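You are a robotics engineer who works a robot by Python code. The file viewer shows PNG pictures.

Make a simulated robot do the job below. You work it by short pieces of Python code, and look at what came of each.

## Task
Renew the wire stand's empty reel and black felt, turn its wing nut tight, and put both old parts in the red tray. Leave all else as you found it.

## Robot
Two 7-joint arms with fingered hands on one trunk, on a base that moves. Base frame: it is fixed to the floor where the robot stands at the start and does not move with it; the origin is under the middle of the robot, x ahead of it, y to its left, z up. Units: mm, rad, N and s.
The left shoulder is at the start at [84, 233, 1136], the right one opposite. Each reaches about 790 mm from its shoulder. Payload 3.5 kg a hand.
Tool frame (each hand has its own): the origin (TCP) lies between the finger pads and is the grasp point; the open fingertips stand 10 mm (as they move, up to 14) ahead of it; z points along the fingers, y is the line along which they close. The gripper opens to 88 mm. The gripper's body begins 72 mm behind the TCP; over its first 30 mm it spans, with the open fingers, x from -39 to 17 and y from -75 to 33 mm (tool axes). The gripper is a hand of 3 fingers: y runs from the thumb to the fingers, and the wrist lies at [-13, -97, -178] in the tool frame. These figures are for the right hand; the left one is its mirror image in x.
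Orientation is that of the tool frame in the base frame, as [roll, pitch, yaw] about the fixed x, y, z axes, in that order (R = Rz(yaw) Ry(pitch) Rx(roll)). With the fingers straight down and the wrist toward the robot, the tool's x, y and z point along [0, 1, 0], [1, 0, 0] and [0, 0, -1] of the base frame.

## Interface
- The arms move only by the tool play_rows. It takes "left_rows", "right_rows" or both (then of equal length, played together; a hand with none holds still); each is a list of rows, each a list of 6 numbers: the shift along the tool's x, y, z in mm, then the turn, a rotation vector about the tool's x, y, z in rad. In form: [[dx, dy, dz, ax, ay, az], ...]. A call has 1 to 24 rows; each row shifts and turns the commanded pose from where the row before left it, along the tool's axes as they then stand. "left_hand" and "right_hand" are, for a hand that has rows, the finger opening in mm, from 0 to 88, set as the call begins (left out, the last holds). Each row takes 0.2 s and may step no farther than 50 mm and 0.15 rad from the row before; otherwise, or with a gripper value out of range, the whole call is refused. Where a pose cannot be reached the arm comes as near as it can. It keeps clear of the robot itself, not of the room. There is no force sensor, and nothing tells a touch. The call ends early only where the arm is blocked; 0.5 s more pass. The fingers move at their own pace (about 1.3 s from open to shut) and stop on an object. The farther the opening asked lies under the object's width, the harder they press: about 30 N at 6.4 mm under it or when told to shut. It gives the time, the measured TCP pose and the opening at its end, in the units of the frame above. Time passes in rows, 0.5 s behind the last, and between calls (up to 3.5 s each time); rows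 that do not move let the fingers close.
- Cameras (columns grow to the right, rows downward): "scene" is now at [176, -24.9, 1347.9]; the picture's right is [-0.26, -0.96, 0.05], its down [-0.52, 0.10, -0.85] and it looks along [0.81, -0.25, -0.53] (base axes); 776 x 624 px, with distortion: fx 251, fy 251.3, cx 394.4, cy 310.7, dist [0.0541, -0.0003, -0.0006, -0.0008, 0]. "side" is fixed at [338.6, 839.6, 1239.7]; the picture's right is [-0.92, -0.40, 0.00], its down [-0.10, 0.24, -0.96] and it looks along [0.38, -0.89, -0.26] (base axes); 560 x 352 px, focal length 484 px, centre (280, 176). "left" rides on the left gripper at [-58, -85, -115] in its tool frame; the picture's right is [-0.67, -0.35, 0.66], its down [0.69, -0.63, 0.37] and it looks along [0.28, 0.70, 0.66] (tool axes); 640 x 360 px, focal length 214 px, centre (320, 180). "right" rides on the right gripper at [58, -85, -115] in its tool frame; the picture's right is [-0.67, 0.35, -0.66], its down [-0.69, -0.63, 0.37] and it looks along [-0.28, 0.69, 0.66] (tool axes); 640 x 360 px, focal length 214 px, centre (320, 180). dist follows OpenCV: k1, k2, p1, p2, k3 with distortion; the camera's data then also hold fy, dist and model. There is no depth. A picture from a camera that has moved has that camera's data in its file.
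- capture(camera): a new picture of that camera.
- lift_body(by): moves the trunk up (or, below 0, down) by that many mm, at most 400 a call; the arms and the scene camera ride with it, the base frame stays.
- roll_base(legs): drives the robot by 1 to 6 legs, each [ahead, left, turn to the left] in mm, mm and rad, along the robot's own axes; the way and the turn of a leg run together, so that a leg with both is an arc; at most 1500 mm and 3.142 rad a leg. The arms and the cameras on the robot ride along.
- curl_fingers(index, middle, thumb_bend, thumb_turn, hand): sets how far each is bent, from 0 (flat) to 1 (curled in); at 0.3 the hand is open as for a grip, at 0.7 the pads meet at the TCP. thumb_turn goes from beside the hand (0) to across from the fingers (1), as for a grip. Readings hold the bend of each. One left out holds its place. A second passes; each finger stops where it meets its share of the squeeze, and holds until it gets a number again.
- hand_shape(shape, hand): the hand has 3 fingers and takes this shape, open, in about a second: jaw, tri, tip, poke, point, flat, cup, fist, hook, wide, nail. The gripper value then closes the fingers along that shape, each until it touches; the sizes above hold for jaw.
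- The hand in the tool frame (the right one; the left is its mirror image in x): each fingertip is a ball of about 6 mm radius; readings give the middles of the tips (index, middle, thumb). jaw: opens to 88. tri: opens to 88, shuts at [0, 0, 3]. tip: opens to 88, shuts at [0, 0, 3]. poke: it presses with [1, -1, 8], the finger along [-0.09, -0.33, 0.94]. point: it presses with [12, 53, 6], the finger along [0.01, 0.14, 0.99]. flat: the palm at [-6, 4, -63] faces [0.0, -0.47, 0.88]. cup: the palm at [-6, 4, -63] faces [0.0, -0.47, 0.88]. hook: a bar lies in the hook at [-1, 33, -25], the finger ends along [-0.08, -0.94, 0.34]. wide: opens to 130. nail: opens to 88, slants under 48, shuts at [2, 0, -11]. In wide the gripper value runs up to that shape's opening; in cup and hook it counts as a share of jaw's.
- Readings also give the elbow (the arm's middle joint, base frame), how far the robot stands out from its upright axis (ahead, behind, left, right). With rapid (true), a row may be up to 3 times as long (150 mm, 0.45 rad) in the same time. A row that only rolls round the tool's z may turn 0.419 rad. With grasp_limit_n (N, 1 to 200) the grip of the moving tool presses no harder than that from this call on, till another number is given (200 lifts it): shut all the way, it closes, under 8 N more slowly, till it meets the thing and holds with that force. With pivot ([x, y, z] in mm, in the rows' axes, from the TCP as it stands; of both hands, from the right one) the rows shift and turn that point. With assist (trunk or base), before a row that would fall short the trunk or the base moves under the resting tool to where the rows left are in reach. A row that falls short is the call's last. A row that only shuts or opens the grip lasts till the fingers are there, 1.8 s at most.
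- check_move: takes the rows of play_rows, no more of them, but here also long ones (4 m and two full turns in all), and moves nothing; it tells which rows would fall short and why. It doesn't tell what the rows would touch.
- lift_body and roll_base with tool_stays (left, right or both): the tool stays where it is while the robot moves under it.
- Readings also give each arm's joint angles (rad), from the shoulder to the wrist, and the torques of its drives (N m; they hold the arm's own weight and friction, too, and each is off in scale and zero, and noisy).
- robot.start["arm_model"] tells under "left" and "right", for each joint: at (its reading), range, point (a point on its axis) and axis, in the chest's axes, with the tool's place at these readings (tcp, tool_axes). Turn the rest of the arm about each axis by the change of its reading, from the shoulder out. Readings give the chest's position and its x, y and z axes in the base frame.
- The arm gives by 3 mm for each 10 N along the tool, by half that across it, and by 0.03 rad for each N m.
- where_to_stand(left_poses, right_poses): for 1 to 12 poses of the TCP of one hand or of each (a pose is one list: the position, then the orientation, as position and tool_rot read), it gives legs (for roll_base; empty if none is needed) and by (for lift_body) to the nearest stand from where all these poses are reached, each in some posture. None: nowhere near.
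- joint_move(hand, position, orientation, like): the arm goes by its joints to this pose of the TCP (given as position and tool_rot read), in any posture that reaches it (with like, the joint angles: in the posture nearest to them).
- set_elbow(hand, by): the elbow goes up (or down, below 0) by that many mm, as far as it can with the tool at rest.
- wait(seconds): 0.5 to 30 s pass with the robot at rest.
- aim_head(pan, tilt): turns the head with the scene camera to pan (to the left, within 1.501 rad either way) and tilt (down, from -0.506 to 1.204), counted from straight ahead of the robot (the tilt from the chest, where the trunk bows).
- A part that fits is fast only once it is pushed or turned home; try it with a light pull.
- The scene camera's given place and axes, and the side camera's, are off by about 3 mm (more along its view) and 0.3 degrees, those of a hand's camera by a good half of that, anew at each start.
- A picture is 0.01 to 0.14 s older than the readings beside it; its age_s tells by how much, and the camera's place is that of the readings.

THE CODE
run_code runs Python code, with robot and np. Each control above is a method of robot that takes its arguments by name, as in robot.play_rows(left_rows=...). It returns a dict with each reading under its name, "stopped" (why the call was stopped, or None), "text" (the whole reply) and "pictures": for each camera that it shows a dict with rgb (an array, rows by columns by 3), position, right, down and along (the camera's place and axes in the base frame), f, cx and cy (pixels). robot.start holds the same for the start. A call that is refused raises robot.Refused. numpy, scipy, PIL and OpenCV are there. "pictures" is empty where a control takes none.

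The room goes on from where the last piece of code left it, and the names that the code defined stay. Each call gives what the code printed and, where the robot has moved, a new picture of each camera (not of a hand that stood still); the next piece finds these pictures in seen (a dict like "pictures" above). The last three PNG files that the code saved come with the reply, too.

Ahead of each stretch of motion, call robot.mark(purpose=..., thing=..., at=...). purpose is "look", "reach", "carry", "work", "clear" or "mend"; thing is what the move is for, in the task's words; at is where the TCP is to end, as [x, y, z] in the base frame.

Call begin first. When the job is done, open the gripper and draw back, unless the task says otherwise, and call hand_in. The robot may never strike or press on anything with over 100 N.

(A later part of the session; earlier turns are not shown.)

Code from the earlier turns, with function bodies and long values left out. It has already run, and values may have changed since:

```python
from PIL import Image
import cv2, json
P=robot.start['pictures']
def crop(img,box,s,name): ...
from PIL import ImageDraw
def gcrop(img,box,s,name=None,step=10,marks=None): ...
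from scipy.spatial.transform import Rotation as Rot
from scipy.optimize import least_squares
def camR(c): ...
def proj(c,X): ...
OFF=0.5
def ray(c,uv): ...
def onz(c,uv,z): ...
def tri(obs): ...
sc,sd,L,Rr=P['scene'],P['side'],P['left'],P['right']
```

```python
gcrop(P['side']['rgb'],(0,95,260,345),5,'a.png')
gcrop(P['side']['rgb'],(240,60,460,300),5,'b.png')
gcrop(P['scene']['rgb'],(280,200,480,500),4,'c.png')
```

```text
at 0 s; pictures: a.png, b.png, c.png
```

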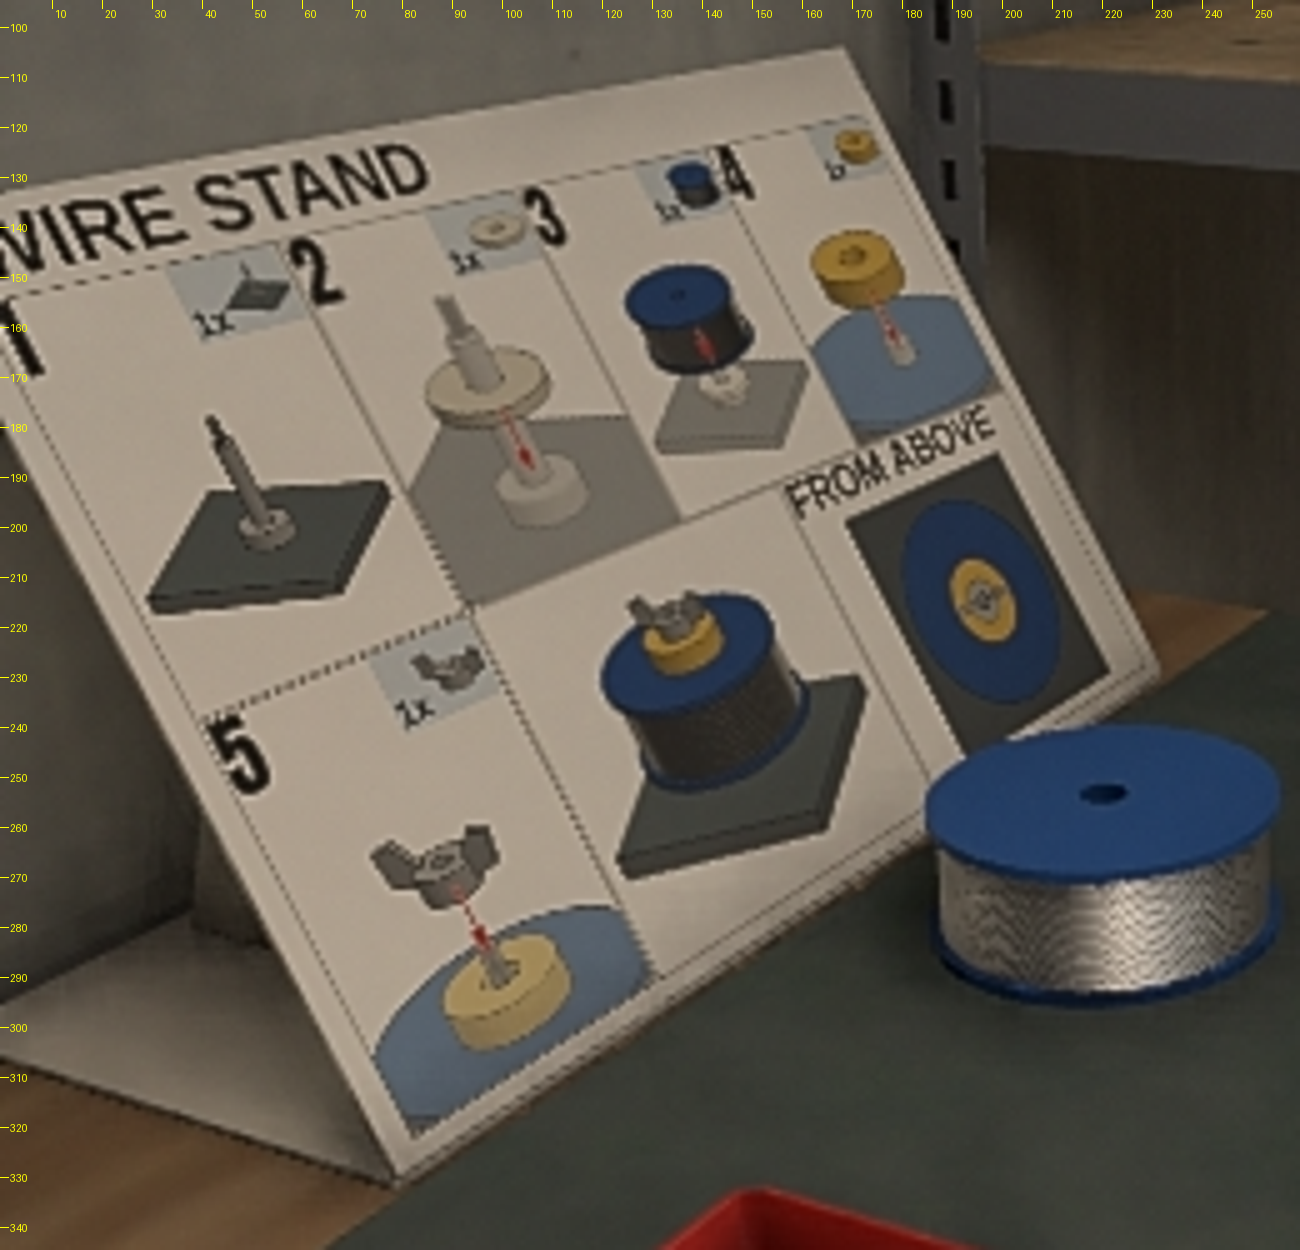

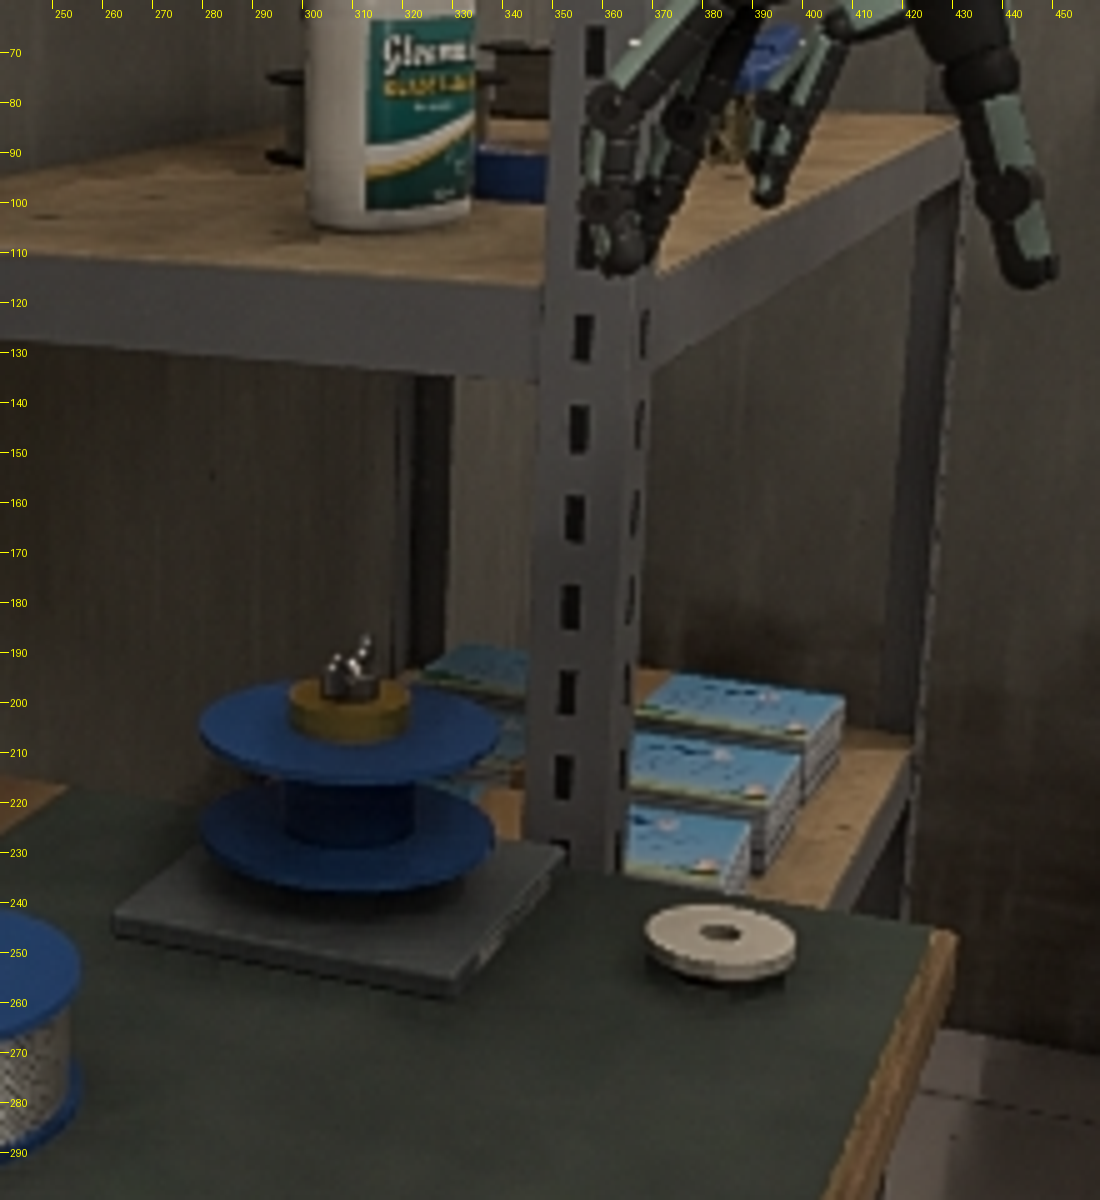

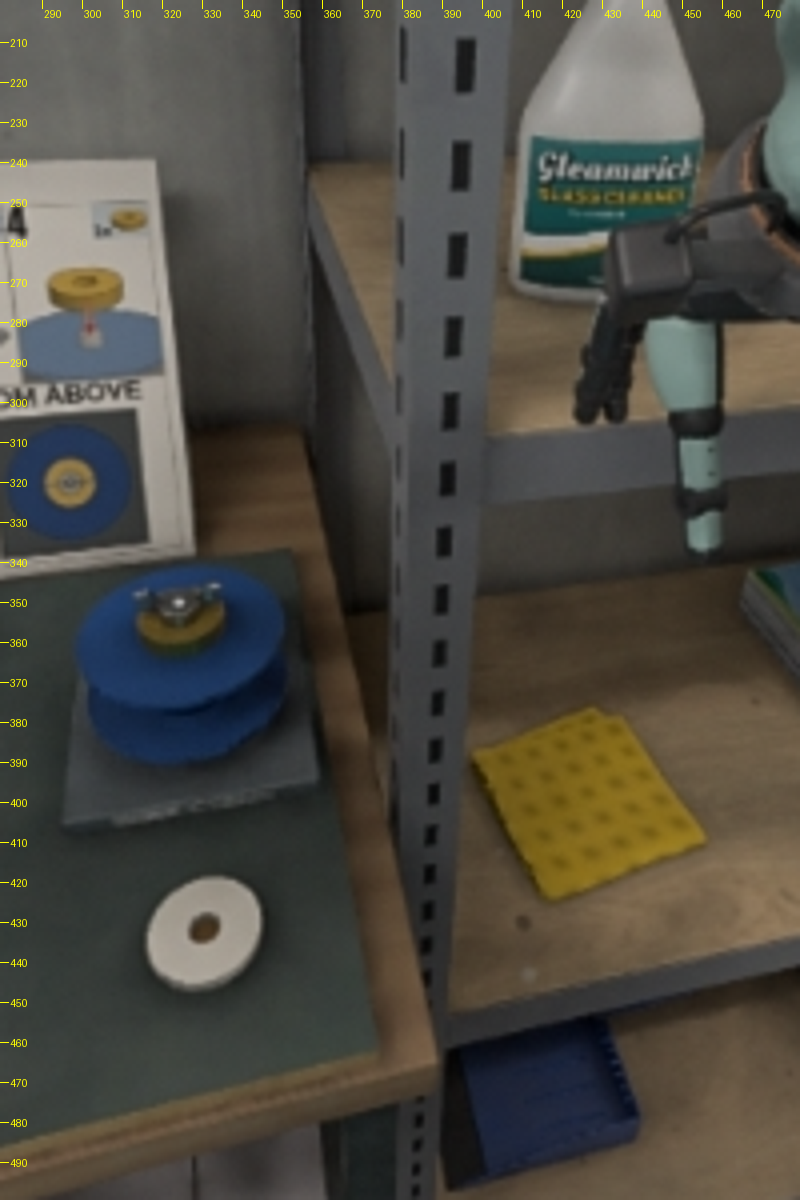

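```python
def cp(x0,y0,s): return lambda X,Y:(x0+X/s-0.5,y0+Y/s-0.5)
r_=cp(45,0,6); l_=cp(210,0,6); s_=cp(135,230,6); d_=cp(0,95,5); s2=cp(280,200,4); d2=cp(240,60,5)
pts={
'c':dict(right=r_(1120,251),left=l_(933,543),scene=s_(975,544),side=d_(983,600)),
'TL':dict(right=r_(1104,12),left=l_(767,549),scene=s_(851,451),side=d_(846,521)),
'TR':dict(right=r_(1316,265),left=l_(940,356),scene=s_(1074,433),side=d_(998,453)),
'BR':dict(right=r_(1137,466),left=l_(1102,536),scene=s_(1095,633),side=d_(1110,671)),
'BL':dict(right=r_(923,236),left=l_(926,714),scene=s_(873,659)),
'shBR':dict(right=r_(1181,553),left=l_(1183,497),scene=s_(1164,652),side=d_(1162,675)),
'shTL':dict(left=l_(61,741),scene=s_(48,71)),
'shTR':dict(scene=s_(1103,59),side=d_(842,46)),
'shBL':dict(scene=s_(153,774),side=d_(397,1181)),
'matFR':dict(right=r_(1297,705),left=l_(1346,353),scene=s_(1307,643),side=d_(1267,611)),
'matNR':dict(scene=s2(380,1052),side=d2(931,931)),
'hole':dict(left=l_(851,941),scene=s_(590,775),side=d_(1103,793)),
'a4':dict(right=r_(1380,74),left=l_(789,291),scene=s_(1005,313),side=d_(892,332)),
'a2':dict(left=l_(473,666),scene=s_(535,335),side=d_(525,457)),
'a5':dict(scene=s_(305,648),side=d_(481,937)),
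'felt':dict(scene=(330.6,431.4),side=(383.5,245.8),left=(536.6,149),right=r_(275,988)),
'pNL':dict(scene=(295,405.5),side=(330.5,255),left=(453.2,154.5),right=r_(358,603)),
'pNR':dict(scene=(359,394),side=(352.5,229.5),left=(525.5,95),right=r_(820,1002)),
'pFL':dict(side=(262,242.3),left=(407,119)),
}
names=['scene','side','left','right']
def adj(c,p):
    c=dict(c); R=camR(c); dR=Rot.from_rotvec(p[3:]).as_matrix(); R2=dR@R
    c['position']=c['position']+R.T@p[:3]; c['right'],c['down'],c['along']=R2
    return c
sig={'scene':[3,3,4.5]+[0.0052]*3,'side':[3,3,4.5]+[0.0052]*3,'left':[1.7,1.7,2.5]+[0.003]*3,'right':[1.7,1.7,2.5]+[0.003]*3}
keys=list(pts)
X0=np.array([tri([(P[n],uv) for n,uv in pts[k].items()])[0] for k in keys])
def resid(v):
    cams={n:adj(P[n],v[6*i:6*i+6]) for i,n in enumerate(names)}
    X=v[24:].reshape(-1,3); r=[]
    for k,x in zip(keys,X):
        for n,uv in pts[k].items(): r+=list((proj(cams[n],x)-uv)/0.35)
    for i,n in enumerate(names): r+=list(v[6*i:6*i+6]/sig[n])
    return np.array(r)
for OFF in (0.0,0.5):
    res=least_squares(resid,np.r_[np.zeros(24),X0.ravel()],x_scale=np.r_[np.concatenate([sig[n] for n in names]),np.ones(X0.size)])
    print(OFF,res.cost, np.std(res.fun[:-24])*.35)
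    for i,n in enumerate(names): print(n,res.x[6*i:6*i+3],np.degrees(res.x[6*i+3:6*i+6]))
    for k,x in zip(keys,res.x[24:].reshape(-1,3)): print(k,x)
CORR={n:res.x[6*i:6*i+6] for i,n in enumerate(names)}
```

```text
0.0 19.260767008412646 0.1741963320594034
scene [ 2.03  2.87 -3.05] [-0.11  0.2  -0.28]
side [1.88 1.36 0.73] [-0.08 -0.21  0.05]
left [-1.21 -1.01  2.31] [0.12 0.09 0.07]
right [ 0.11 -0.2  -1.22] [ 0.16 -0.03 -0.04]
c [844.97  71.69 913.01]
TL [871.11 121.88 957.62]
TR [868.92  20.09 957.1 ]
BR [818.36  20.73 868.8 ]
BL [818.98 122.76 870.4 ]
shBR [812.06 -11.61 856.99]
shTL [ 975.91  405.6  1114.99]
shTR [ 960.6   -15.38 1116.67]
shBL [822.53 406.76 856.48]
matFR [796.06 -83.72 862.61]
matNR [418.45 -76.28 860.48]
hole [712.44 207.21 909.72]
a4 [ 900.33   44.94 1010.41]
a2 [ 906.51  245.61 1011.77]
a5 [843.41 347.48 898.08]
felt [486.99  -2.9  877.93]
pNL [567.79  66.91 873.94]
pNR [564.3  -69.04 874.4 ]
pFL [705.84  62.48 873.78]
0.5 18.802038728539493 0.1721676141445496
scene [ 1.83  2.69 -3.48] [-0.15  0.19 -0.27]
side [1.95 1.43 0.37] [-0.1  -0.16  0.1 ]
left [-1.33 -1.36  1.81] [0.06 0.1  0.07]
right [-0.28 -0.08 -0.76] [ 0.18  0.01 -0.02]
c [845.29  70.79 911.67]
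TL [871.49 121.13 956.39]
TR [869.36  19.07 955.84]
BR [818.62  19.68 867.36]
BL [819.34 122.03 868.86]
shBR [812.33 -12.76 855.51]
shTL [ 975.79  405.33 1114.41]
shTR [ 961.38  -16.4  1115.67]
shBL [822.66 406.55 855.26]
matFR [796.34 -85.05 861.13]
matNR [418.09 -77.01 859.73]
hole [712.37 206.74 908.68]
a4 [ 900.86   44.   1009.28]
a2 [ 906.93  245.22 1010.7 ]
a5 [843.61 347.2  896.9 ]
felt [486.66  -3.58 877.14]
pNL [567.53  66.26 873.01]
pNR [564.07 -69.97 873.43]
pFL [705.77  61.73 872.63]
at 0 s; pictures: none, as the robot has not moved
```

```python
OFF=0.5
def C(pics): return {n:adj(c,CORR[n]) for n,c in pics.items()}
K0=C(P)
from scipy.ndimage import map_coordinates, gaussian_filter
def circ(c,r,a=None,n=72):
    if a is None: a=np.linspace(0,2*np.pi,n+1)
    return np.c_[c[0]+r*np.cos(a),c[1]+r*np.sin(a),np.full(len(a),c[2])]
def edgepts(cam,c,r,angs,w=2.0,sg=0.5,thr=6):
    img=gaussian_filter(cam['rgb'].astype(float),(sg,sg,0))
    p=proj(cam,circ(c,r,angs)); p2=proj(cam,circ(c,r,angs+1e-3)); t=p2-p; t/=np.linalg.norm(t,axis=1)[:,None]; n=np.c_[t[:,1],-t[:,0]]
    s=np.arange(-w-.5,w+.51,0.125); out=[]
    for a,pi,ni in zip(angs,p,n):
        q=pi+s[:,None]*ni
        if q.min()<0 or q[:,0].max()>img.shape[1]-1 or q[:,1].max()>img.shape[0]-1: continue
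        v=np.stack([map_coordinates(img[...,k],[q[:,1],q[:,0]],order=1) for k in range(3)],1)
        g=np.linalg.norm(v[8:]-v[:-8],axis=1); k=np.argmax(g)
        if 0<k<len(g)-1 and g[k]>thr:
            ww=np.clip(g-0.7*g[k],0,None); ww[np.abs(np.arange(len(g))-k)>8]=0
            out.append((a,pi+ni*np.sum(ww*s[4:-4])/ww.sum()))
    return out
def cdist(cam,c,r,uv):
    pp=proj(cam,circ(c,r,n=360)); d=uv[:,None,:]-pp[None,:-1]; k=np.argmin((d**2).sum(2),1)
    t=pp[k+1]-pp[k]; t/=np.linalg.norm(t,axis=1)[:,None]; e=uv-pp[k]
    return e[:,0]*t[:,1]-e[:,1]*t[:,0]
def fitcirc(views,c,r,fix={},ws=(3,2,1.2),verbose=True,thr=6):
    # views: list of (cam, a0,a1) angle range relative to direction away from the camera (deg)
    v=np.r_[c,r].astype(float)
    for k,val in fix.items(): v[k]=val
    free=[i for i in range(4) if i not in fix]
    for w in ws:
        E=[]
        for cam,a0,a1 in views:
            base=np.arctan2(v[1]-cam['position'][1],v[0]-cam['position'][0])
            e=edgepts(cam,v[:3],v[3],base+np.radians(np.arange(a0,a1,4.)),w,thr=thr)
            if e: E.append((cam,np.array([x[1] for x in e])))
        def f(q):
            u=v.copy();u[free]=q
            return np.concatenate([cdist(cam,u[:3],u[3],uv) for cam,uv in E])
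        rs=least_squares(f,v[free],loss='cauchy',f_scale=0.3,diff_step=None,x_scale=1.0); v[free]=rs.x
    if verbose: print(v,'n',len(rs.fun),'med',np.median(np.abs(rs.fun)).round(2))
    return v
al=lambda K,ns,a=-100,b=100:[(K[n],a,b) for n in ns]
felt=fitcirc(al(K0,names,-120,120),[486.7,-3.6,877],28)
felth=fitcirc(al(K0,names,90,270),[486.7,-3.6,877],8,ws=(1.5,1))
newr=fitcirc(al(K0,['scene','side','left'],-110,110),[712.4,206.7,908.7],57)
newh=fitcirc(al(K0,['scene','side','left'],0,360),[712.4,206.7,908.7],8,ws=(1.5,1))
oldr=fitcirc(al(K0,names,-110,110),[635,-4,938],57)
sp=fitcirc([(K0[n],a,b) for n in names for a,b in((-120,-50),(50,120))],[635,-4,951],23)
def show(cam,cs,s=6,pad=12,name=None,extra=[]):
    ms=[proj(cam,circ(c[:3],c[3])) for c in cs]+[proj(cam,e) for e in extra]
    A=np.vstack(ms); H,W=cam['rgb'].shape[:2]
    box=(max(0,int(A[:,0].min()-pad)),max(0,int(A[:,1].min()-pad)),min(W,int(A[:,0].max()+pad)),min(H,int(A[:,1].max()+pad)))
    return gcrop(cam['rgb'],box,s,name,marks=ms)
show(K0['right'],[felt,felth,oldr,sp],7,name='a.png');show(K0['side'],[felt,felth,oldr,sp,newr,newh],6,name='b.png');show(K0['scene'],[felt,felth,oldr,sp,newr,newh],7,name='c.png')
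```

```text
[486.89  -3.67 876.47  27.29] n 240 med 0.16
[486.77  -3.73 876.61   7.48] n 180 med 0.13
[711.94 206.67 908.33  58.01] n 159 med 0.13
[712.38 206.82 908.49   7.31] n 270 med 0.12
[635.08  -3.8  938.55  57.85] n 211 med 0.13
[635.02  -4.08 950.24  24.21] n 138 med 0.2
at 0 s; pictures: a.png, b.png, c.png
```

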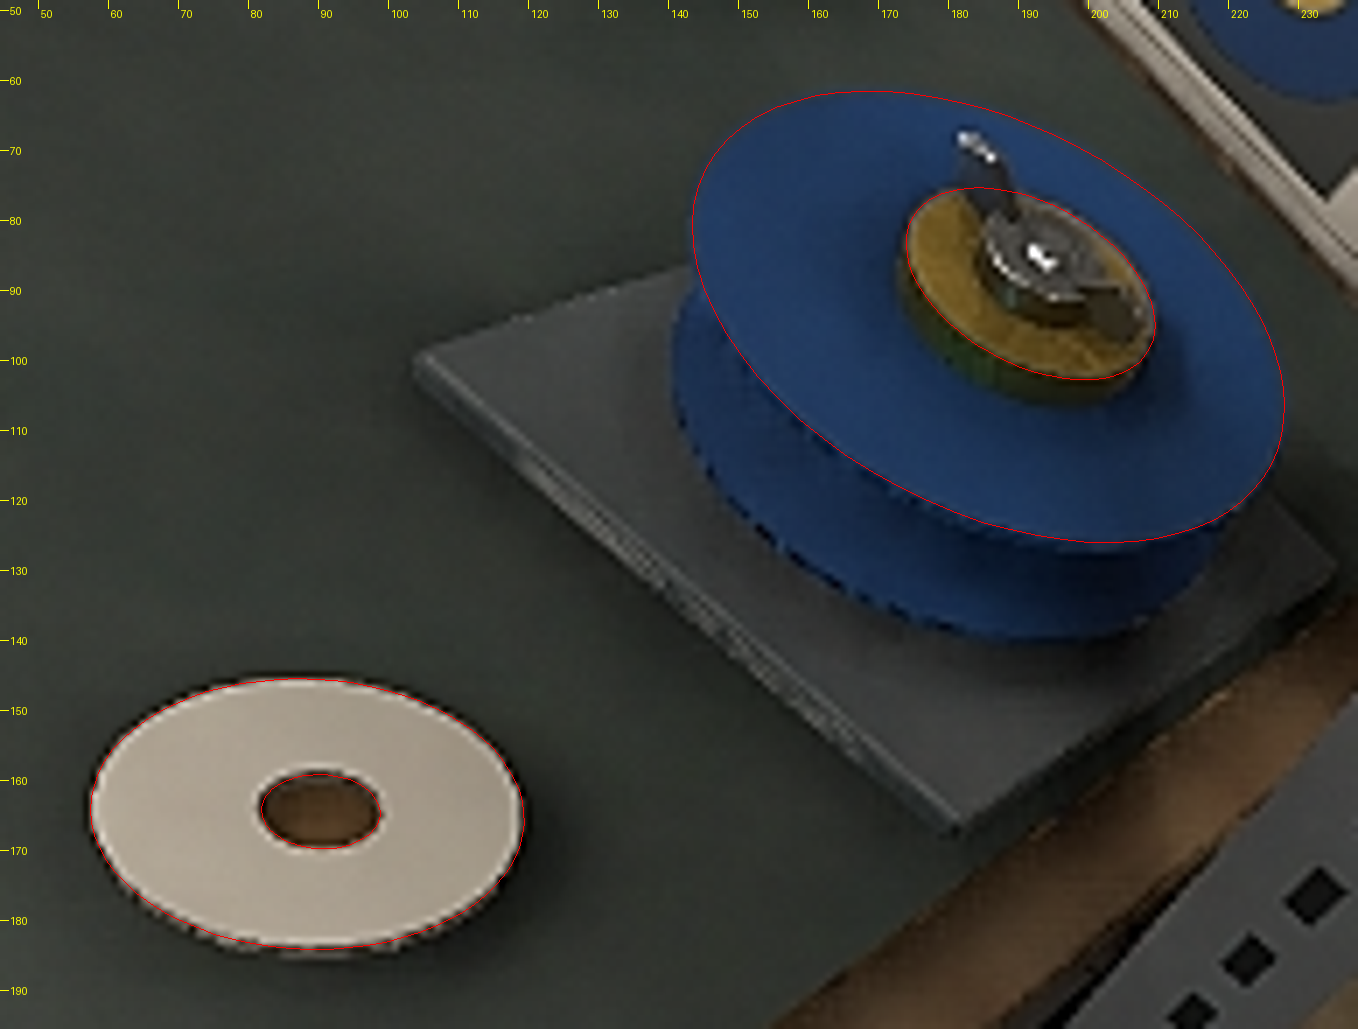

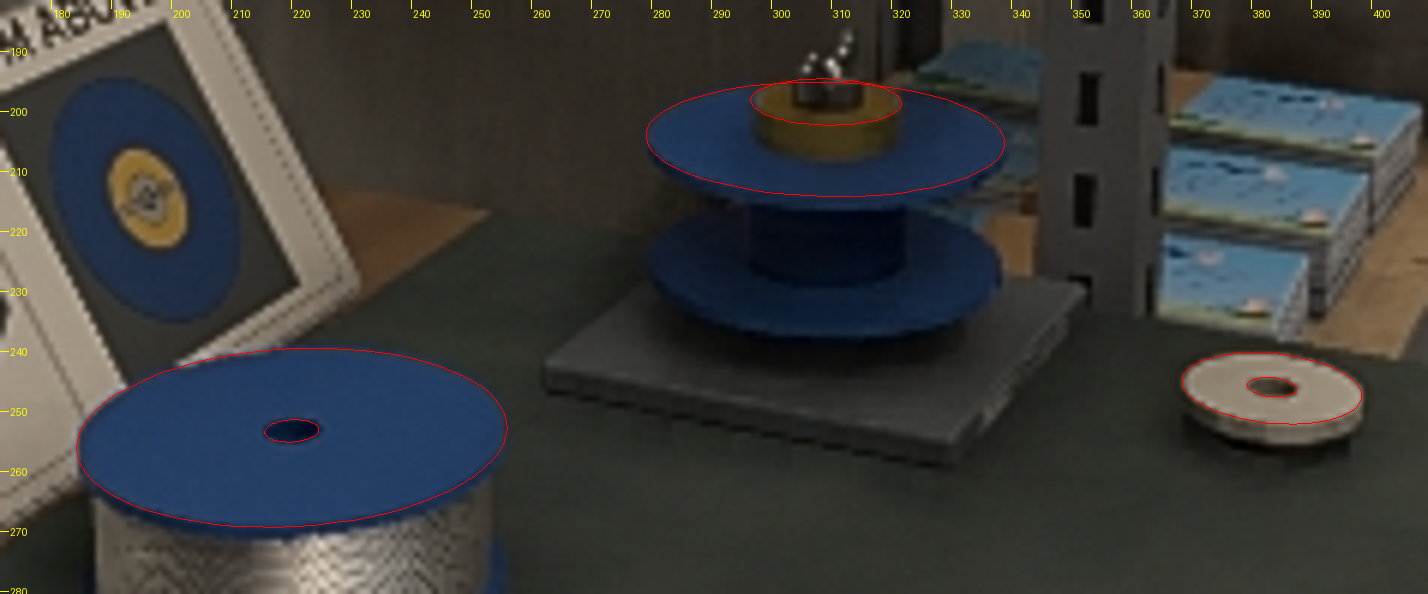

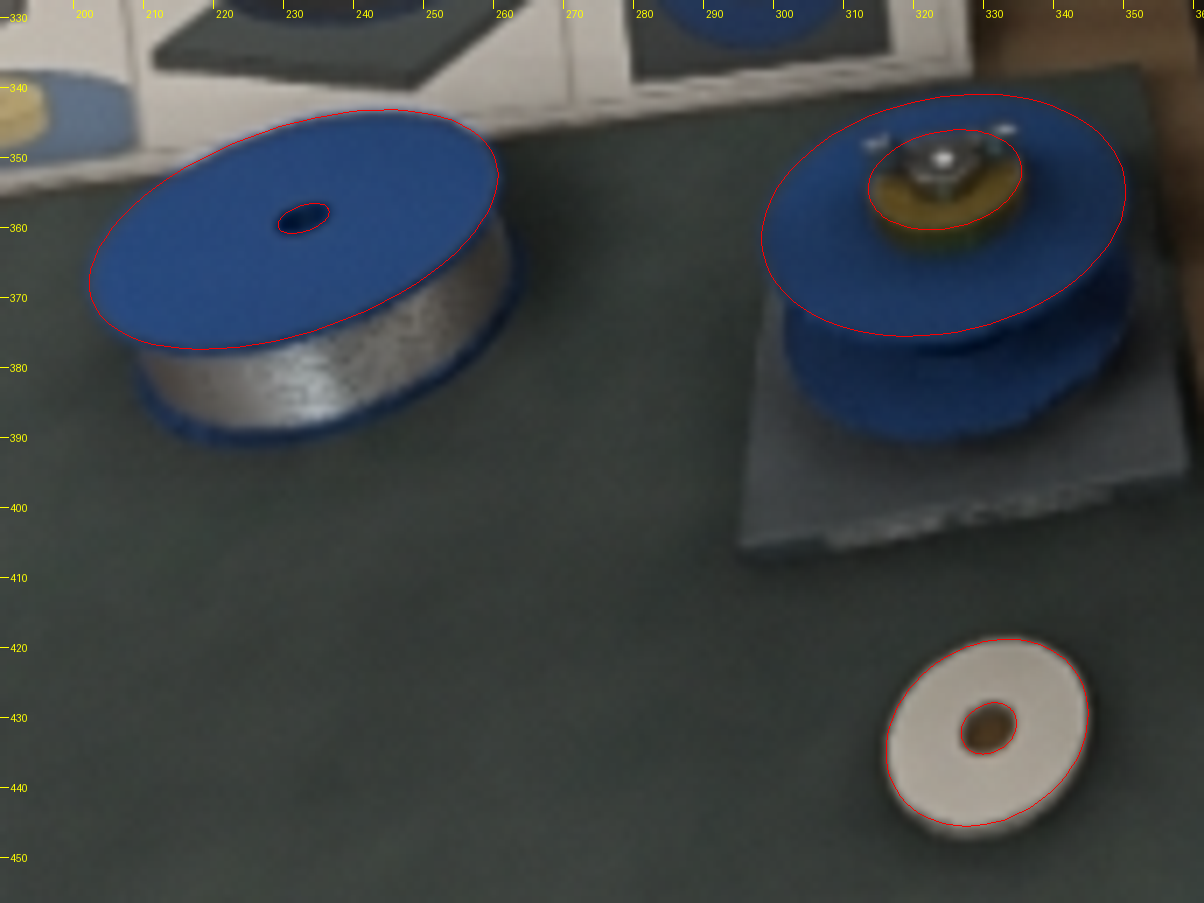

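```python
sc,sd,L,Rr=K0['scene'],K0['side'],K0['left'],K0['right']
print('shelf top front corner',tri([(sc,s2(400,437)),(sd,d2(625,288))]))
print('shelf top back-left',tri([(sc,s2(313,165)),(sd,d_(985,55))]))
print('post slots', [onz(sc,s2(447,478),z) for z in (1050,1100)])
print('table corner', onz(sc,s2(437,1060),860), onz(sd,d2(957,935),860))
print('table front edge', onz(sc,(60,548),860), onz(sc,(280,487),860))
print('tray far-right rim',tri([(sc,(121.5,386.5)),(sd,(150.5,332.2))]))
for z in (885,890):
    print('tray',onz(sc,(121.5,386.5),z),onz(L,(290,338),z),onz(L,(337,307),z),onz(sc,(3,521),z))
print('tray floor',tri([(sc,(116,394.5)),(sd,(150.5,345.5))]))
for z in (0,150,300): print('base',onz(L,(575,342),z),onz(Rr,(50,345),z))
print('wing L',tri([(sc,(314.7,348)),(L,(434,84.5)),(Rr,r_(832,414)),(sd,(306.5,191.5))]))
print('wing R',tri([(sc,(333,346.3)),(L,(453.5,66)),(sd,(312.8,187.8))]))
gcrop(P['right']['rgb'],(168,58,218,110),20,'a.png',step=5)
gcrop(P['left']['rgb'],(440,220,640,360),6,'b.png')
gcrop(P['side']['rgb'],(65,250,120,310),16,'c.png',step=5)
```

```text
shelf top front corner (array([ 561.21, -115.25, 1099.12]), array([ 0.08,  0.69, -0.37, -0.65]))
shelf top back-left (array([ 968.14, -135.58, 1100.84]), array([ 0.15,  1.51, -0.35, -1.1 ]))
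post slots [array([ 595.89, -148.86, 1050.  ]), array([ 524.54, -128.13, 1100.  ])]
table corner [ 407.83 -101.52  860.  ] [408.66 -76.9  860.  ]
table front edge [429.13 347.43 860.  ] [420.99  82.49 860.  ]
tray far-right rim (array([697.87, 408.69, 887.21]), array([ 0.08,  0.59, -0.22, -0.28]))
tray [702.29 411.8  885.  ] [478.22 556.36 885.  ] [472.36 414.44 885.  ] [472.29 415.49 885.  ]
tray [696.55 407.08 890.  ] [476.58 551.1  890.  ] [470.8  411.02 890.  ] [469.04 410.73 890.  ]
tray floor (array([690.84, 418.55, 875.68]), array([-0.01, -0.05,  0.02,  0.03]))
base [206.03 152.18   0.  ] [ 219.87 -115.85    0.  ]
base [223.18 151.79 150.  ] [ 239.88 -118.35  150.  ]
base [240.33 151.4  300.  ] [ 259.89 -120.85  300.  ]
wing L (array([632.72,  16.27, 970.97]), array([-0.49, -0.07, -0.39,  0.22,  0.18,  0.53,  0.33, -0.38]))
wing R (array([635.22, -23.93, 966.36]), array([-0.1 , -0.11,  0.21,  0.11, -0.16, -0.08]))
at 0 s; pictures: a.png, b.png, c.png
```

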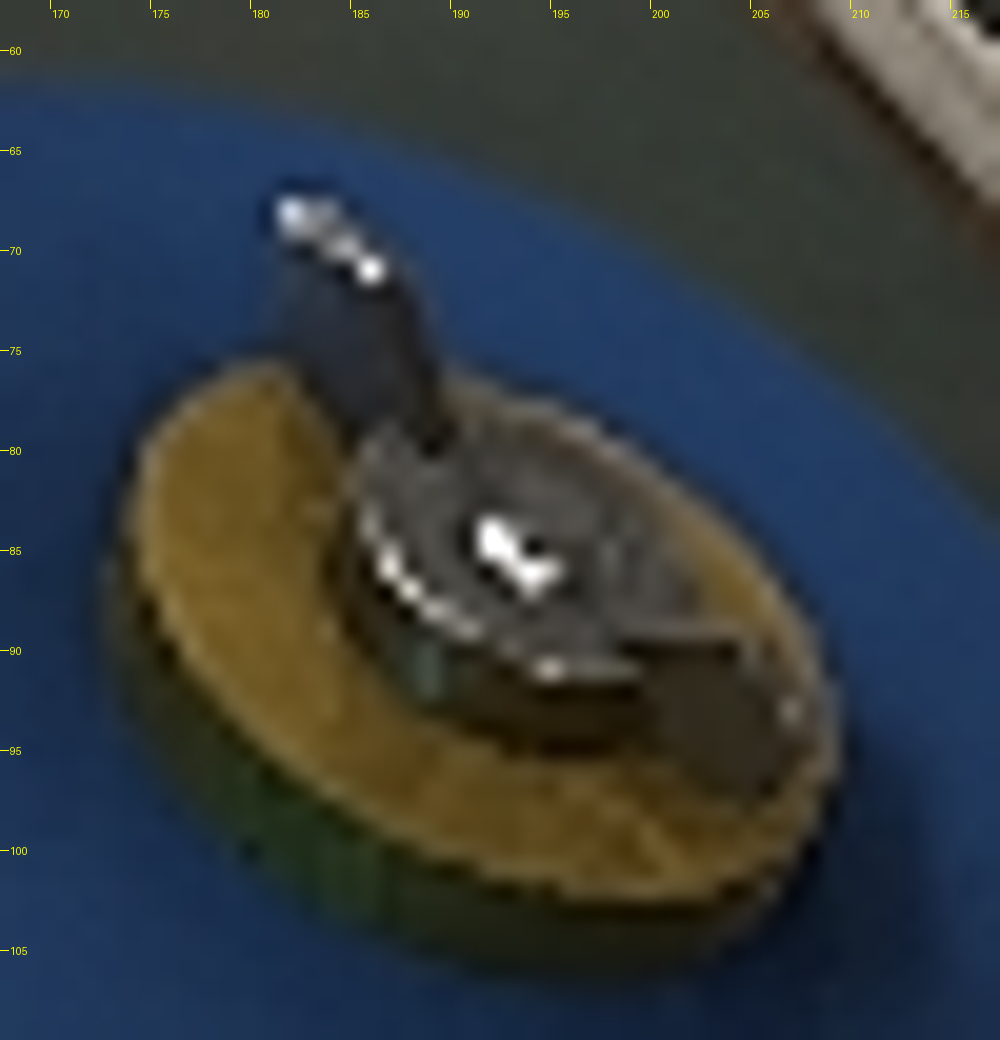

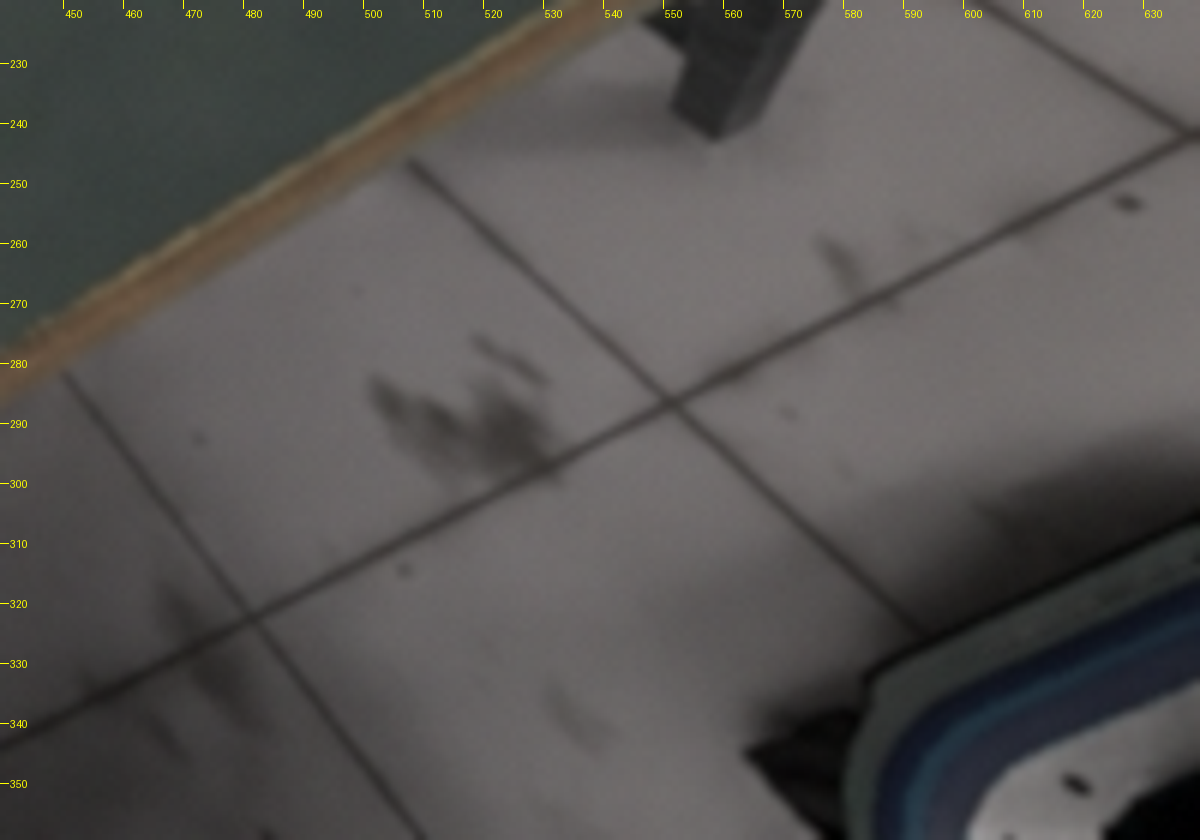

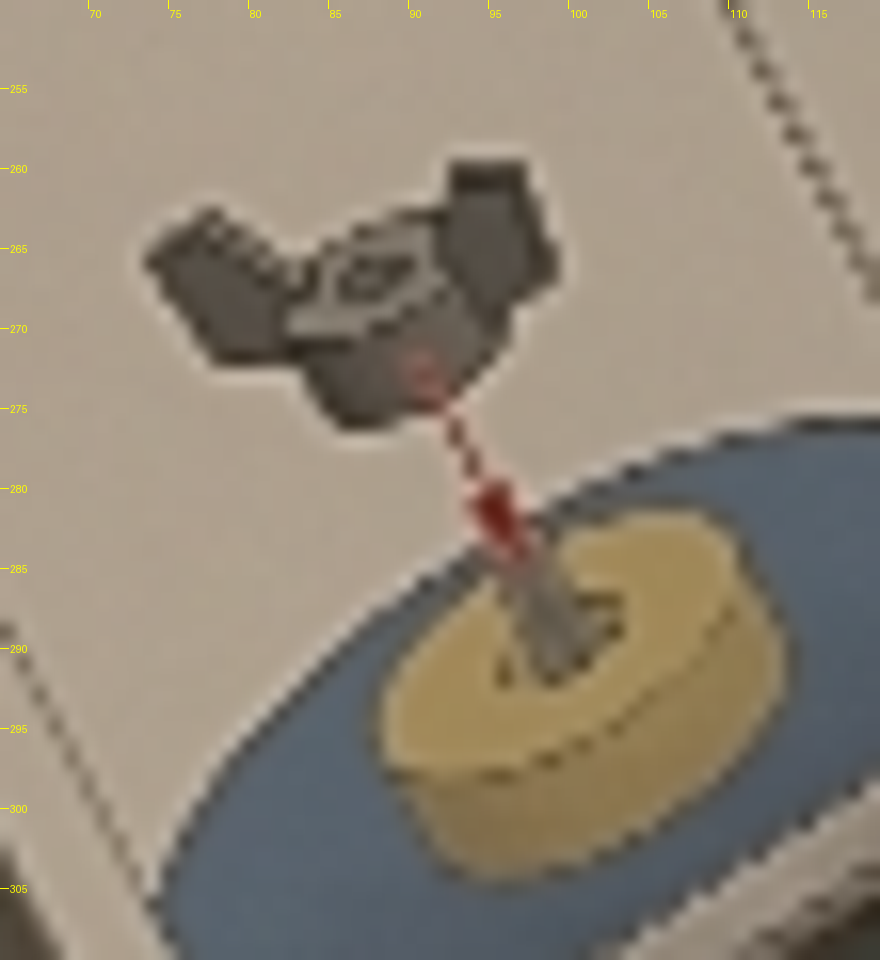

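```python
import time
def Rm(rpy): return Rot.from_euler('xyz',rpy).as_matrix()
R0=np.array([[0,1,0],[1,0,0],[0,0,-1.]]).T
def Rz(d): return Rot.from_euler('z',d,degrees=True).as_matrix()
def Rpsi(psi): return Rz(psi)@R0
def rpy(R): return Rot.from_matrix(R).as_euler('xyz')
def row(p,R,p2,R2): return list(R.T@(np.array(p2)-p))+list(Rot.from_matrix(R.T@R2).as_rotvec())
st=robot.start
SP=np.array([635.05,-3.9])
poses=[[SP[0],SP[1],962]+list(rpy(Rpsi(a))) for a in (0,-60,-120,-180)]+[[712,207,890]+list(rpy(Rpsi(-30))),[487,-4,875]+list(rpy(Rpsi(-30))),[600,483,900]+list(rpy(Rpsi(0)))]
print(robot.where_to_stand(left_poses=poses))
def chk(b,wps):
    # b: hypothetical base x,y,heading; wps: list of (pos,psi)
    p=np.array(st['left_position']);R=Rm(st['left_tool_rot']);rows=[]
    for q,psi in wps:
        q2=Rz(-b[2])@(np.array(q,float)-[b[0],b[1],0]);R2=Rpsi(psi-b[2]);rows.append(row(p,R,q2,R2));p,R=q2,R2
    return robot.check_move(left_rows=rows)
for b in [(0,0,0),(120,0,0),(100,50,-20),(100,100,-30)]:
    r=chk(b,[([635,-4,962],a) for a in range(0,-181,-15)])
    print(b,r['text'])
print(r.keys())
```

```text
{'stopped': None, 'text': 'legs: [[225.0, 75.0, 0.0], [0.0, 0.0, -0.262]]\nby: 0.0', 'legs': [[225.0, 75.0, 0.0], [0.0, 0.0, -0.262]], 'by': 0.0, 'pictures': {}}
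(0, 0, 0) left hand would fall short: row 8, 9, 10, 11, 12, 13 (row 8: the arm is stretched; short by 3.0 mm and 0.14 rad; no clear posture reaches the last pose from here; it does with the base 200.0 mm ahead and 0.0 to the left; with assist the robot looks for a place from which the rows are in reach)
left fingertips at the last pose, as now bent (base frame): [[585.0, 2.0, 962.0], [584.0, -12.0, 961.0], [684.0, -3.0, 963.0]]
(120, 0, 0) left hand would fall short: row 12, 13 (row 12: joint 5 at its end (1 is at the shoulder); short by 0.0 mm and 0.122 rad; another posture of the arm reaches the last pose; with assist the robot looks for a place from which the rows are in reach)
left fingertips at the last pose, as now bent (base frame): [[465.0, 2.0, 961.0], [464.0, -12.0, 960.0], [564.0, -3.0, 963.0]]
(100, 50, -20) left hand would fall short: row 12, 13 (row 12: joint 5 at its end (1 is at the shoulder); short by 1.0 mm and 0.07 rad; another posture of the arm reaches the last pose; with assist the robot looks for a place from which the rows are in reach)
left fingertips at the last pose, as now bent (base frame): [[473.0, 121.0, 962.0], [477.0, 108.0, 961.0], [568.0, 150.0, 963.0]]
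(100, 100, -30) left hand would fall short: row 13 (row 13: joint 5 at its end (1 is at the shoulder); short by 1.0 mm and 0.244 rad; another posture of the arm reaches the last pose; with assist the robot looks for a place from which the rows are in reach)
left fingertips at the last pose, as now bent (base frame): [[470.0, 158.0, 962.0], [476.0, 146.0, 961.0], [558.0, 203.0, 963.0]]
dict_keys(['stopped', 'text', 'left hand would fall short', 'left fingertips at the last pose, as now bent (base frame)', 'pictures'])
at 0 s; pictures: scene, side
```

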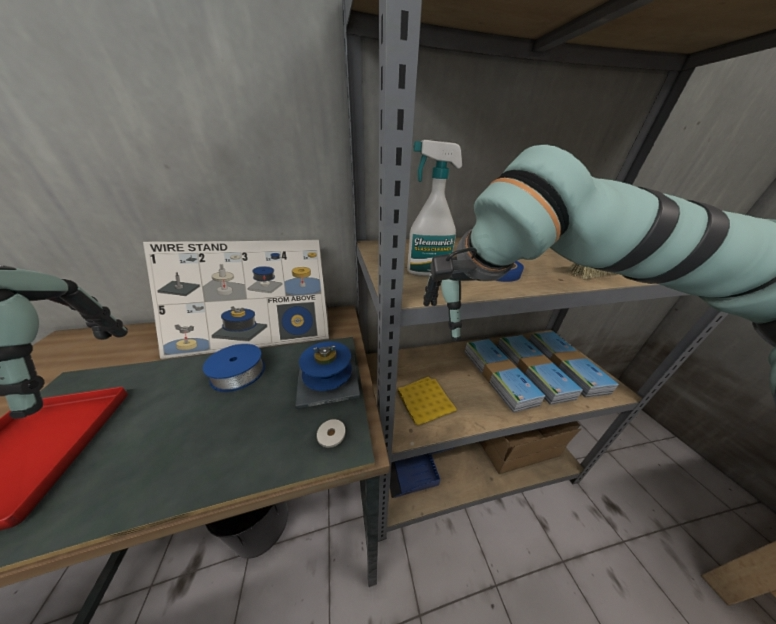

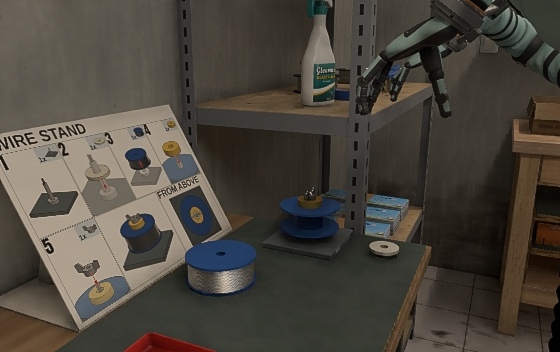

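```python
AM=st['arm_model']
def fk(q,hand='left',chest=None,allp=False):
    m=AM[hand]; T=np.eye(4); P_=[]
    for i in range(7):
        a=np.array(m['axis'][i]);a=a/np.linalg.norm(a);p=np.array(m['point'][i])
        P_.append(T[:3,:3]@p+T[:3,3])
        R=Rot.from_rotvec(a*(q[i]-m['at'][i])).as_matrix();Ti=np.eye(4);Ti[:3,:3]=R;Ti[:3,3]=p-R@p;T=T@Ti
    p=T[:3,:3]@np.array(m['tcp'])+T[:3,3];R=T[:3,:3]@np.array(m['tool_axes']).T
    if chest is None: chest=(np.array(st['chest position']),np.array(st['chest axes']).T)
    p=chest[0]+chest[1]@p;R=chest[1]@R
    if allp: return p,R,np.array([chest[0]+chest[1]@x for x in P_])
    return p,R
print(fk(AM['left']['at'],allp=True))
for b in [(120,100,-30),(140,100,-30),(120,150,-35),(140,150,-40),(120,200,-45),(150,200,-45),(150,75,-20),(180,75,-15),(160,120,-30),(100,150,-45),(120,250,-55)]:
    r=chk(b,[([635,-4,962],a) for a in range(0,-201,-10)])
    print(b,r['text'].split('\n')[0][:170])
```

```text
(array([ 430.61,  205.6 , 1162.  ]), array([[-0.,  1.,  0.],
       [ 1.,  0., -0.],
       [-0.,  0., -1.]]), array([[  59.99,  172.8 , 1116.76],
       [  83.02,  232.8 , 1136.76],
       [ 124.13,  308.9 , 1163.11],
       [ 238.35,  470.7 , 1240.63],
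       [ 283.25,  397.5 , 1283.28],
       [ 333.32,  218.3 , 1339.63],
       [ 366.6 ,  218.3 , 1295.78]]))
(120, 100, -30) left hand would fall short: row 19, 20, 21 (row 19: joint 5 at its end (1 is at the shoulder); short by 1.0 mm and 0.192 rad; another posture of the arm reaches the last 
(140, 100, -30) left hand would fall short: row 19, 20, 21 (row 19: joint 5 at its end (1 is at the shoulder); short by 0.0 mm and 0.157 rad; another posture of the arm reaches the last 
(120, 150, -35) left hand would fall short: row 19, 20, 21 (row 19: joint 5 at its end (1 is at the shoulder); short by 2.0 mm and 0.122 rad; another posture of the arm reaches the last 
(140, 150, -40) left hand would fall short: row 19, 20, 21 (row 19: joint 5 at its end (1 is at the shoulder); short by 1.0 mm and 0.087 rad; another posture of the arm reaches the last 
(120, 200, -45) left hand would fall short: row 19, 20, 21 (row 19: joint 5 at its end (1 is at the shoulder); short by 0.0 mm and 0.07 rad; another posture of the arm reaches the last p
(150, 200, -45) left hand would fall short: row 20, 21 (row 20: joint 5 at its end (1 is at the shoulder); short by 1.0 mm and 0.175 rad; another posture of the arm reaches the last pose
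(150, 75, -20) left hand would fall short: row 19, 20, 21 (row 19: joint 5 at its end (1 is at the shoulder); short by 1.0 mm and 0.175 rad; another posture of the arm reaches the last 
(180, 75, -15) left hand would fall short: row 19, 20, 21 (row 19: joint 5 at its end (1 is at the shoulder); short by 2.0 mm and 0.14 rad; another posture of the arm reaches the last p
(160, 120, -30) left hand would fall short: row 19, 20, 21 (row 19: joint 5 at its end (1 is at the shoulder); short by 1.0 mm and 0.087 rad; another posture of the arm reaches the last 
(100, 150, -45) left hand would fall short: row 19, 20, 21 (row 19: joint 5 at its end (1 is at the shoulder); short by 1.0 mm and 0.175 rad; another posture of the arm reaches the last 
(120, 250, -55) left hand would fall short: row 20, 21 (row 20: joint 5 at its end (1 is at the shoulder); short by 2.0 mm and 0.192 rad; another posture of the arm reaches the last pose
at 0 s; pictures: scene, side
```

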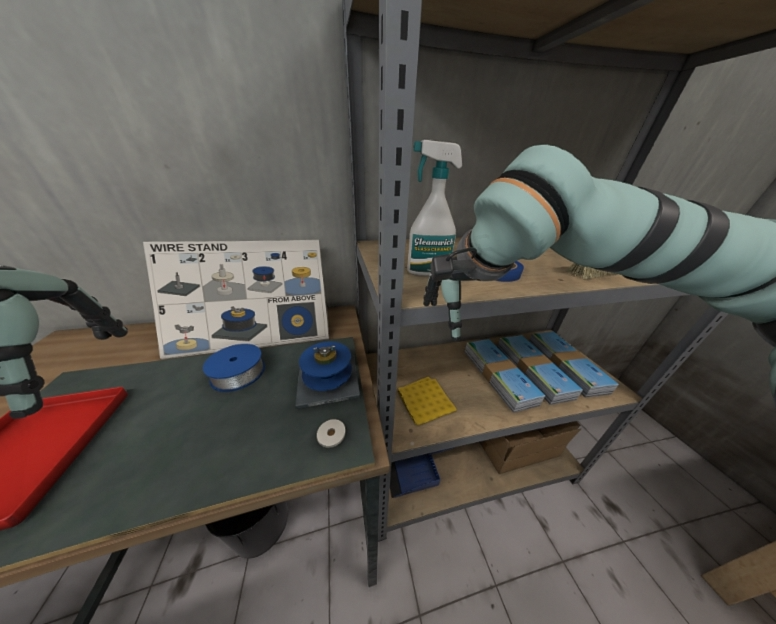

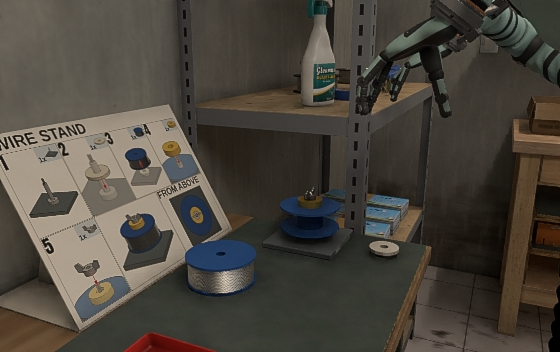

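```python
rngs=np.array(AM['left']['range'])
def ik(p,R,q0,chest,hand='left',elb=None,lim=True):
    rg=np.array(AM[hand]['range'])
    def f(q):
        pp,RR,J=fk(q,hand,chest,True)
        r=np.r_[(pp-p),200*Rot.from_matrix(R.T@RR).as_rotvec(),0.3*(q-q0)]
        if elb is not None: r=np.r_[r,0.02*(J[3,2]-elb)]
        return r
    s=least_squares(f,np.clip(q0,rg[:,0]+1e-3,rg[:,1]-1e-3),bounds=(rg[:,0],rg[:,1]) if lim else (-np.inf,np.inf))
    return s.x,np.linalg.norm(s.fun[:6])
def chestat(b,dz=0):
    return (np.array([b[0],b[1],dz])+Rz(b[2])@np.array(st['chest position']),Rz(b[2])@np.array(st['chest axes']).T)
for b,dz in [((140,100,-30),0),((140,100,-30),120),((160,100,-30),200)]:
    q=np.array(AM['left']['at']);ch=chestat(b,dz);print(b,dz)
    for a in range(0,-201,-20):
        q,e=ik(np.array([635,-4,962]),Rpsi(a),q,ch,elb=1200+dz); print(a,q,round(e,1),fk(q,'left',ch,True)[2][[3,5]].ravel().round())
```

```text
(140, 100, -30) 0
0 [ 1.78  1.05 -1.49  2.16  1.77 -2.    2.69] 0.0 [ 624.  276. 1199.  538.    9. 1140.]
-20 [ 1.75  1.17 -1.49  2.23  1.54 -1.68  2.22] 0.0 [ 619.  313. 1200.  548.   41. 1140.]
-40 [ 1.72  1.28 -1.48  2.24  1.42 -1.33  1.72] 0.0 [ 612.  346. 1200.  569.   68. 1140.]
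-60 [ 1.7   1.36 -1.49  2.19  1.47 -1.02  1.15] 0.0 [ 604.  367. 1200.  597.   86. 1140.]
-80 [ 1.69  1.38 -1.5   2.09  1.77 -0.83  0.48] 0.0 [ 602.  373. 1200.  631.   94. 1140.]
-100 [ 1.7   1.35 -1.53  1.95  2.21 -0.86 -0.19] 0.0 [ 606.  364. 1199.  664.   89. 1140.]
-120 [ 1.73  1.27 -1.57  1.8   2.57 -1.05 -0.68] 0.0 [ 613.  342. 1199.  694.   74. 1140.]
-140 [ 1.77  1.17 -1.61  1.64  2.81 -1.32 -0.98] 0.0 [ 620.  312. 1200.  717.   49. 1140.]
-160 [ 1.61  1.05 -1.35  1.5   2.86 -1.75 -1.01] 0.1 [ 629.  285. 1160.  730.   17. 1140.]
-180 [ 1.42  0.88 -0.98  1.44  2.86 -2.24 -0.87] 10.9 [ 630.  258. 1103.  723.  -12. 1140.]
-200 [ 1.57  0.9  -1.22  1.48  2.86 -2.21 -1.21] 28.9 [ 631.  245. 1138.  699.  -34. 1140.]
(140, 100, -30) 120
0 [ 1.87  0.86 -2.    2.08  1.39 -1.55  2.8 ] 0.0 [ 622.  218. 1318.  538.    9. 1140.]
-20 [ 1.86  0.97 -2.03  2.14  1.1  -1.32  2.47] 0.0 [ 624.  252. 1320.  548.   41. 1140.]
-40 [ 1.84  1.07 -2.05  2.15  0.88 -1.01  2.07] 0.0 [ 623.  285. 1320.  569.   68. 1140.]
-60 [ 1.82  1.15 -2.06  2.11  0.79 -0.66  1.6 ] 0.0 [ 620.  309. 1320.  597.   86. 1140.]
-80 [ 1.83  1.17 -2.07  2.01  1.11 -0.34  0.81] 0.0 [ 618.  316. 1321.  631.   94. 1140.]
-100 [ 1.9   1.11 -2.19  1.87 -0.76  0.27  2.16] 0.0 [ 619.  296. 1334.  664.   89. 1140.]
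-120 [ 1.84  1.08 -2.1   1.72 -0.61  0.62  1.55] 0.0 [ 623.  287. 1319.  694.   74. 1140.]
-140 [ 1.87  0.96 -2.15  1.56 -0.56  0.93  1.09] 0.0 [ 624.  253. 1319.  717.   49. 1140.]
-160 [ 1.9   0.83 -2.23  1.41 -0.59  1.22  0.71] 0.0 [ 620.  213. 1319.  730.   17. 1140.]
-180 [ 1.94  0.69 -2.31  1.29 -0.67  1.45  0.35] 0.0 [ 611.  172. 1319.  732.  -17. 1140.]
-200 [ 1.97  0.57 -2.38  1.22 -0.78  1.62  0.03] 0.0 [ 598.  138. 1320.  722.  -49. 1140.]
(160, 100, -30) 200
0 [ 1.83  0.63 -2.2   1.98  1.23 -1.42  3.  ] 0.1 [ 633.  161. 1364.  538.    9. 1140.]
-20 [ 1.97  0.58 -2.44  2.04  0.85 -1.11  2.93] 0.0 [ 620.  142. 1399.  548.   41. 1140.]
-40 [ 1.95  0.68 -2.48  2.05  0.49 -0.93  2.72] 0.0 [ 631.  173. 1400.  569.   68. 1140.]
-60 [ 1.93  0.77 -2.49  2.01  0.11 -0.67  2.52] 0.0 [ 638.  201. 1400.  598.   86. 1140.]
-80 [ 1.91  0.83 -2.49  1.92 -0.41 -0.37  2.52] 0.0 [ 641.  218. 1398.  631.   94. 1140.]
-100 [ 1.75  0.97 -2.25  1.81 -0.09  0.07  1.54] 0.0 [ 649.  263. 1368.  664.   89. 1140.]
-120 [ 1.9   0.77 -2.51  1.65  0.44  0.48  0.69] 0.0 [ 640.  202. 1391.  694.   74. 1140.]
-140 [ 1.91  0.66 -2.57  1.5   0.17  0.79  0.57] 0.0 [ 633.  171. 1386.  717.   49. 1140.]
-160 [ 1.89  0.57 -2.57  1.35 -0.09  1.05  0.41] 0.0 [ 627.  148. 1374.  730.   17. 1140.]
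-180 [ 1.88  0.48 -2.57  1.23 -0.31  1.27  0.2 ] 0.0 [ 617.  123. 1363.  732.  -17. 1140.]
-200 [ 1.88  0.39 -2.57  1.15 -0.52  1.43 -0.02] 0.0 [ 605.  101. 1355.  722.  -49. 1140.]
at 0 s; pictures: none, as the robot has not moved
```

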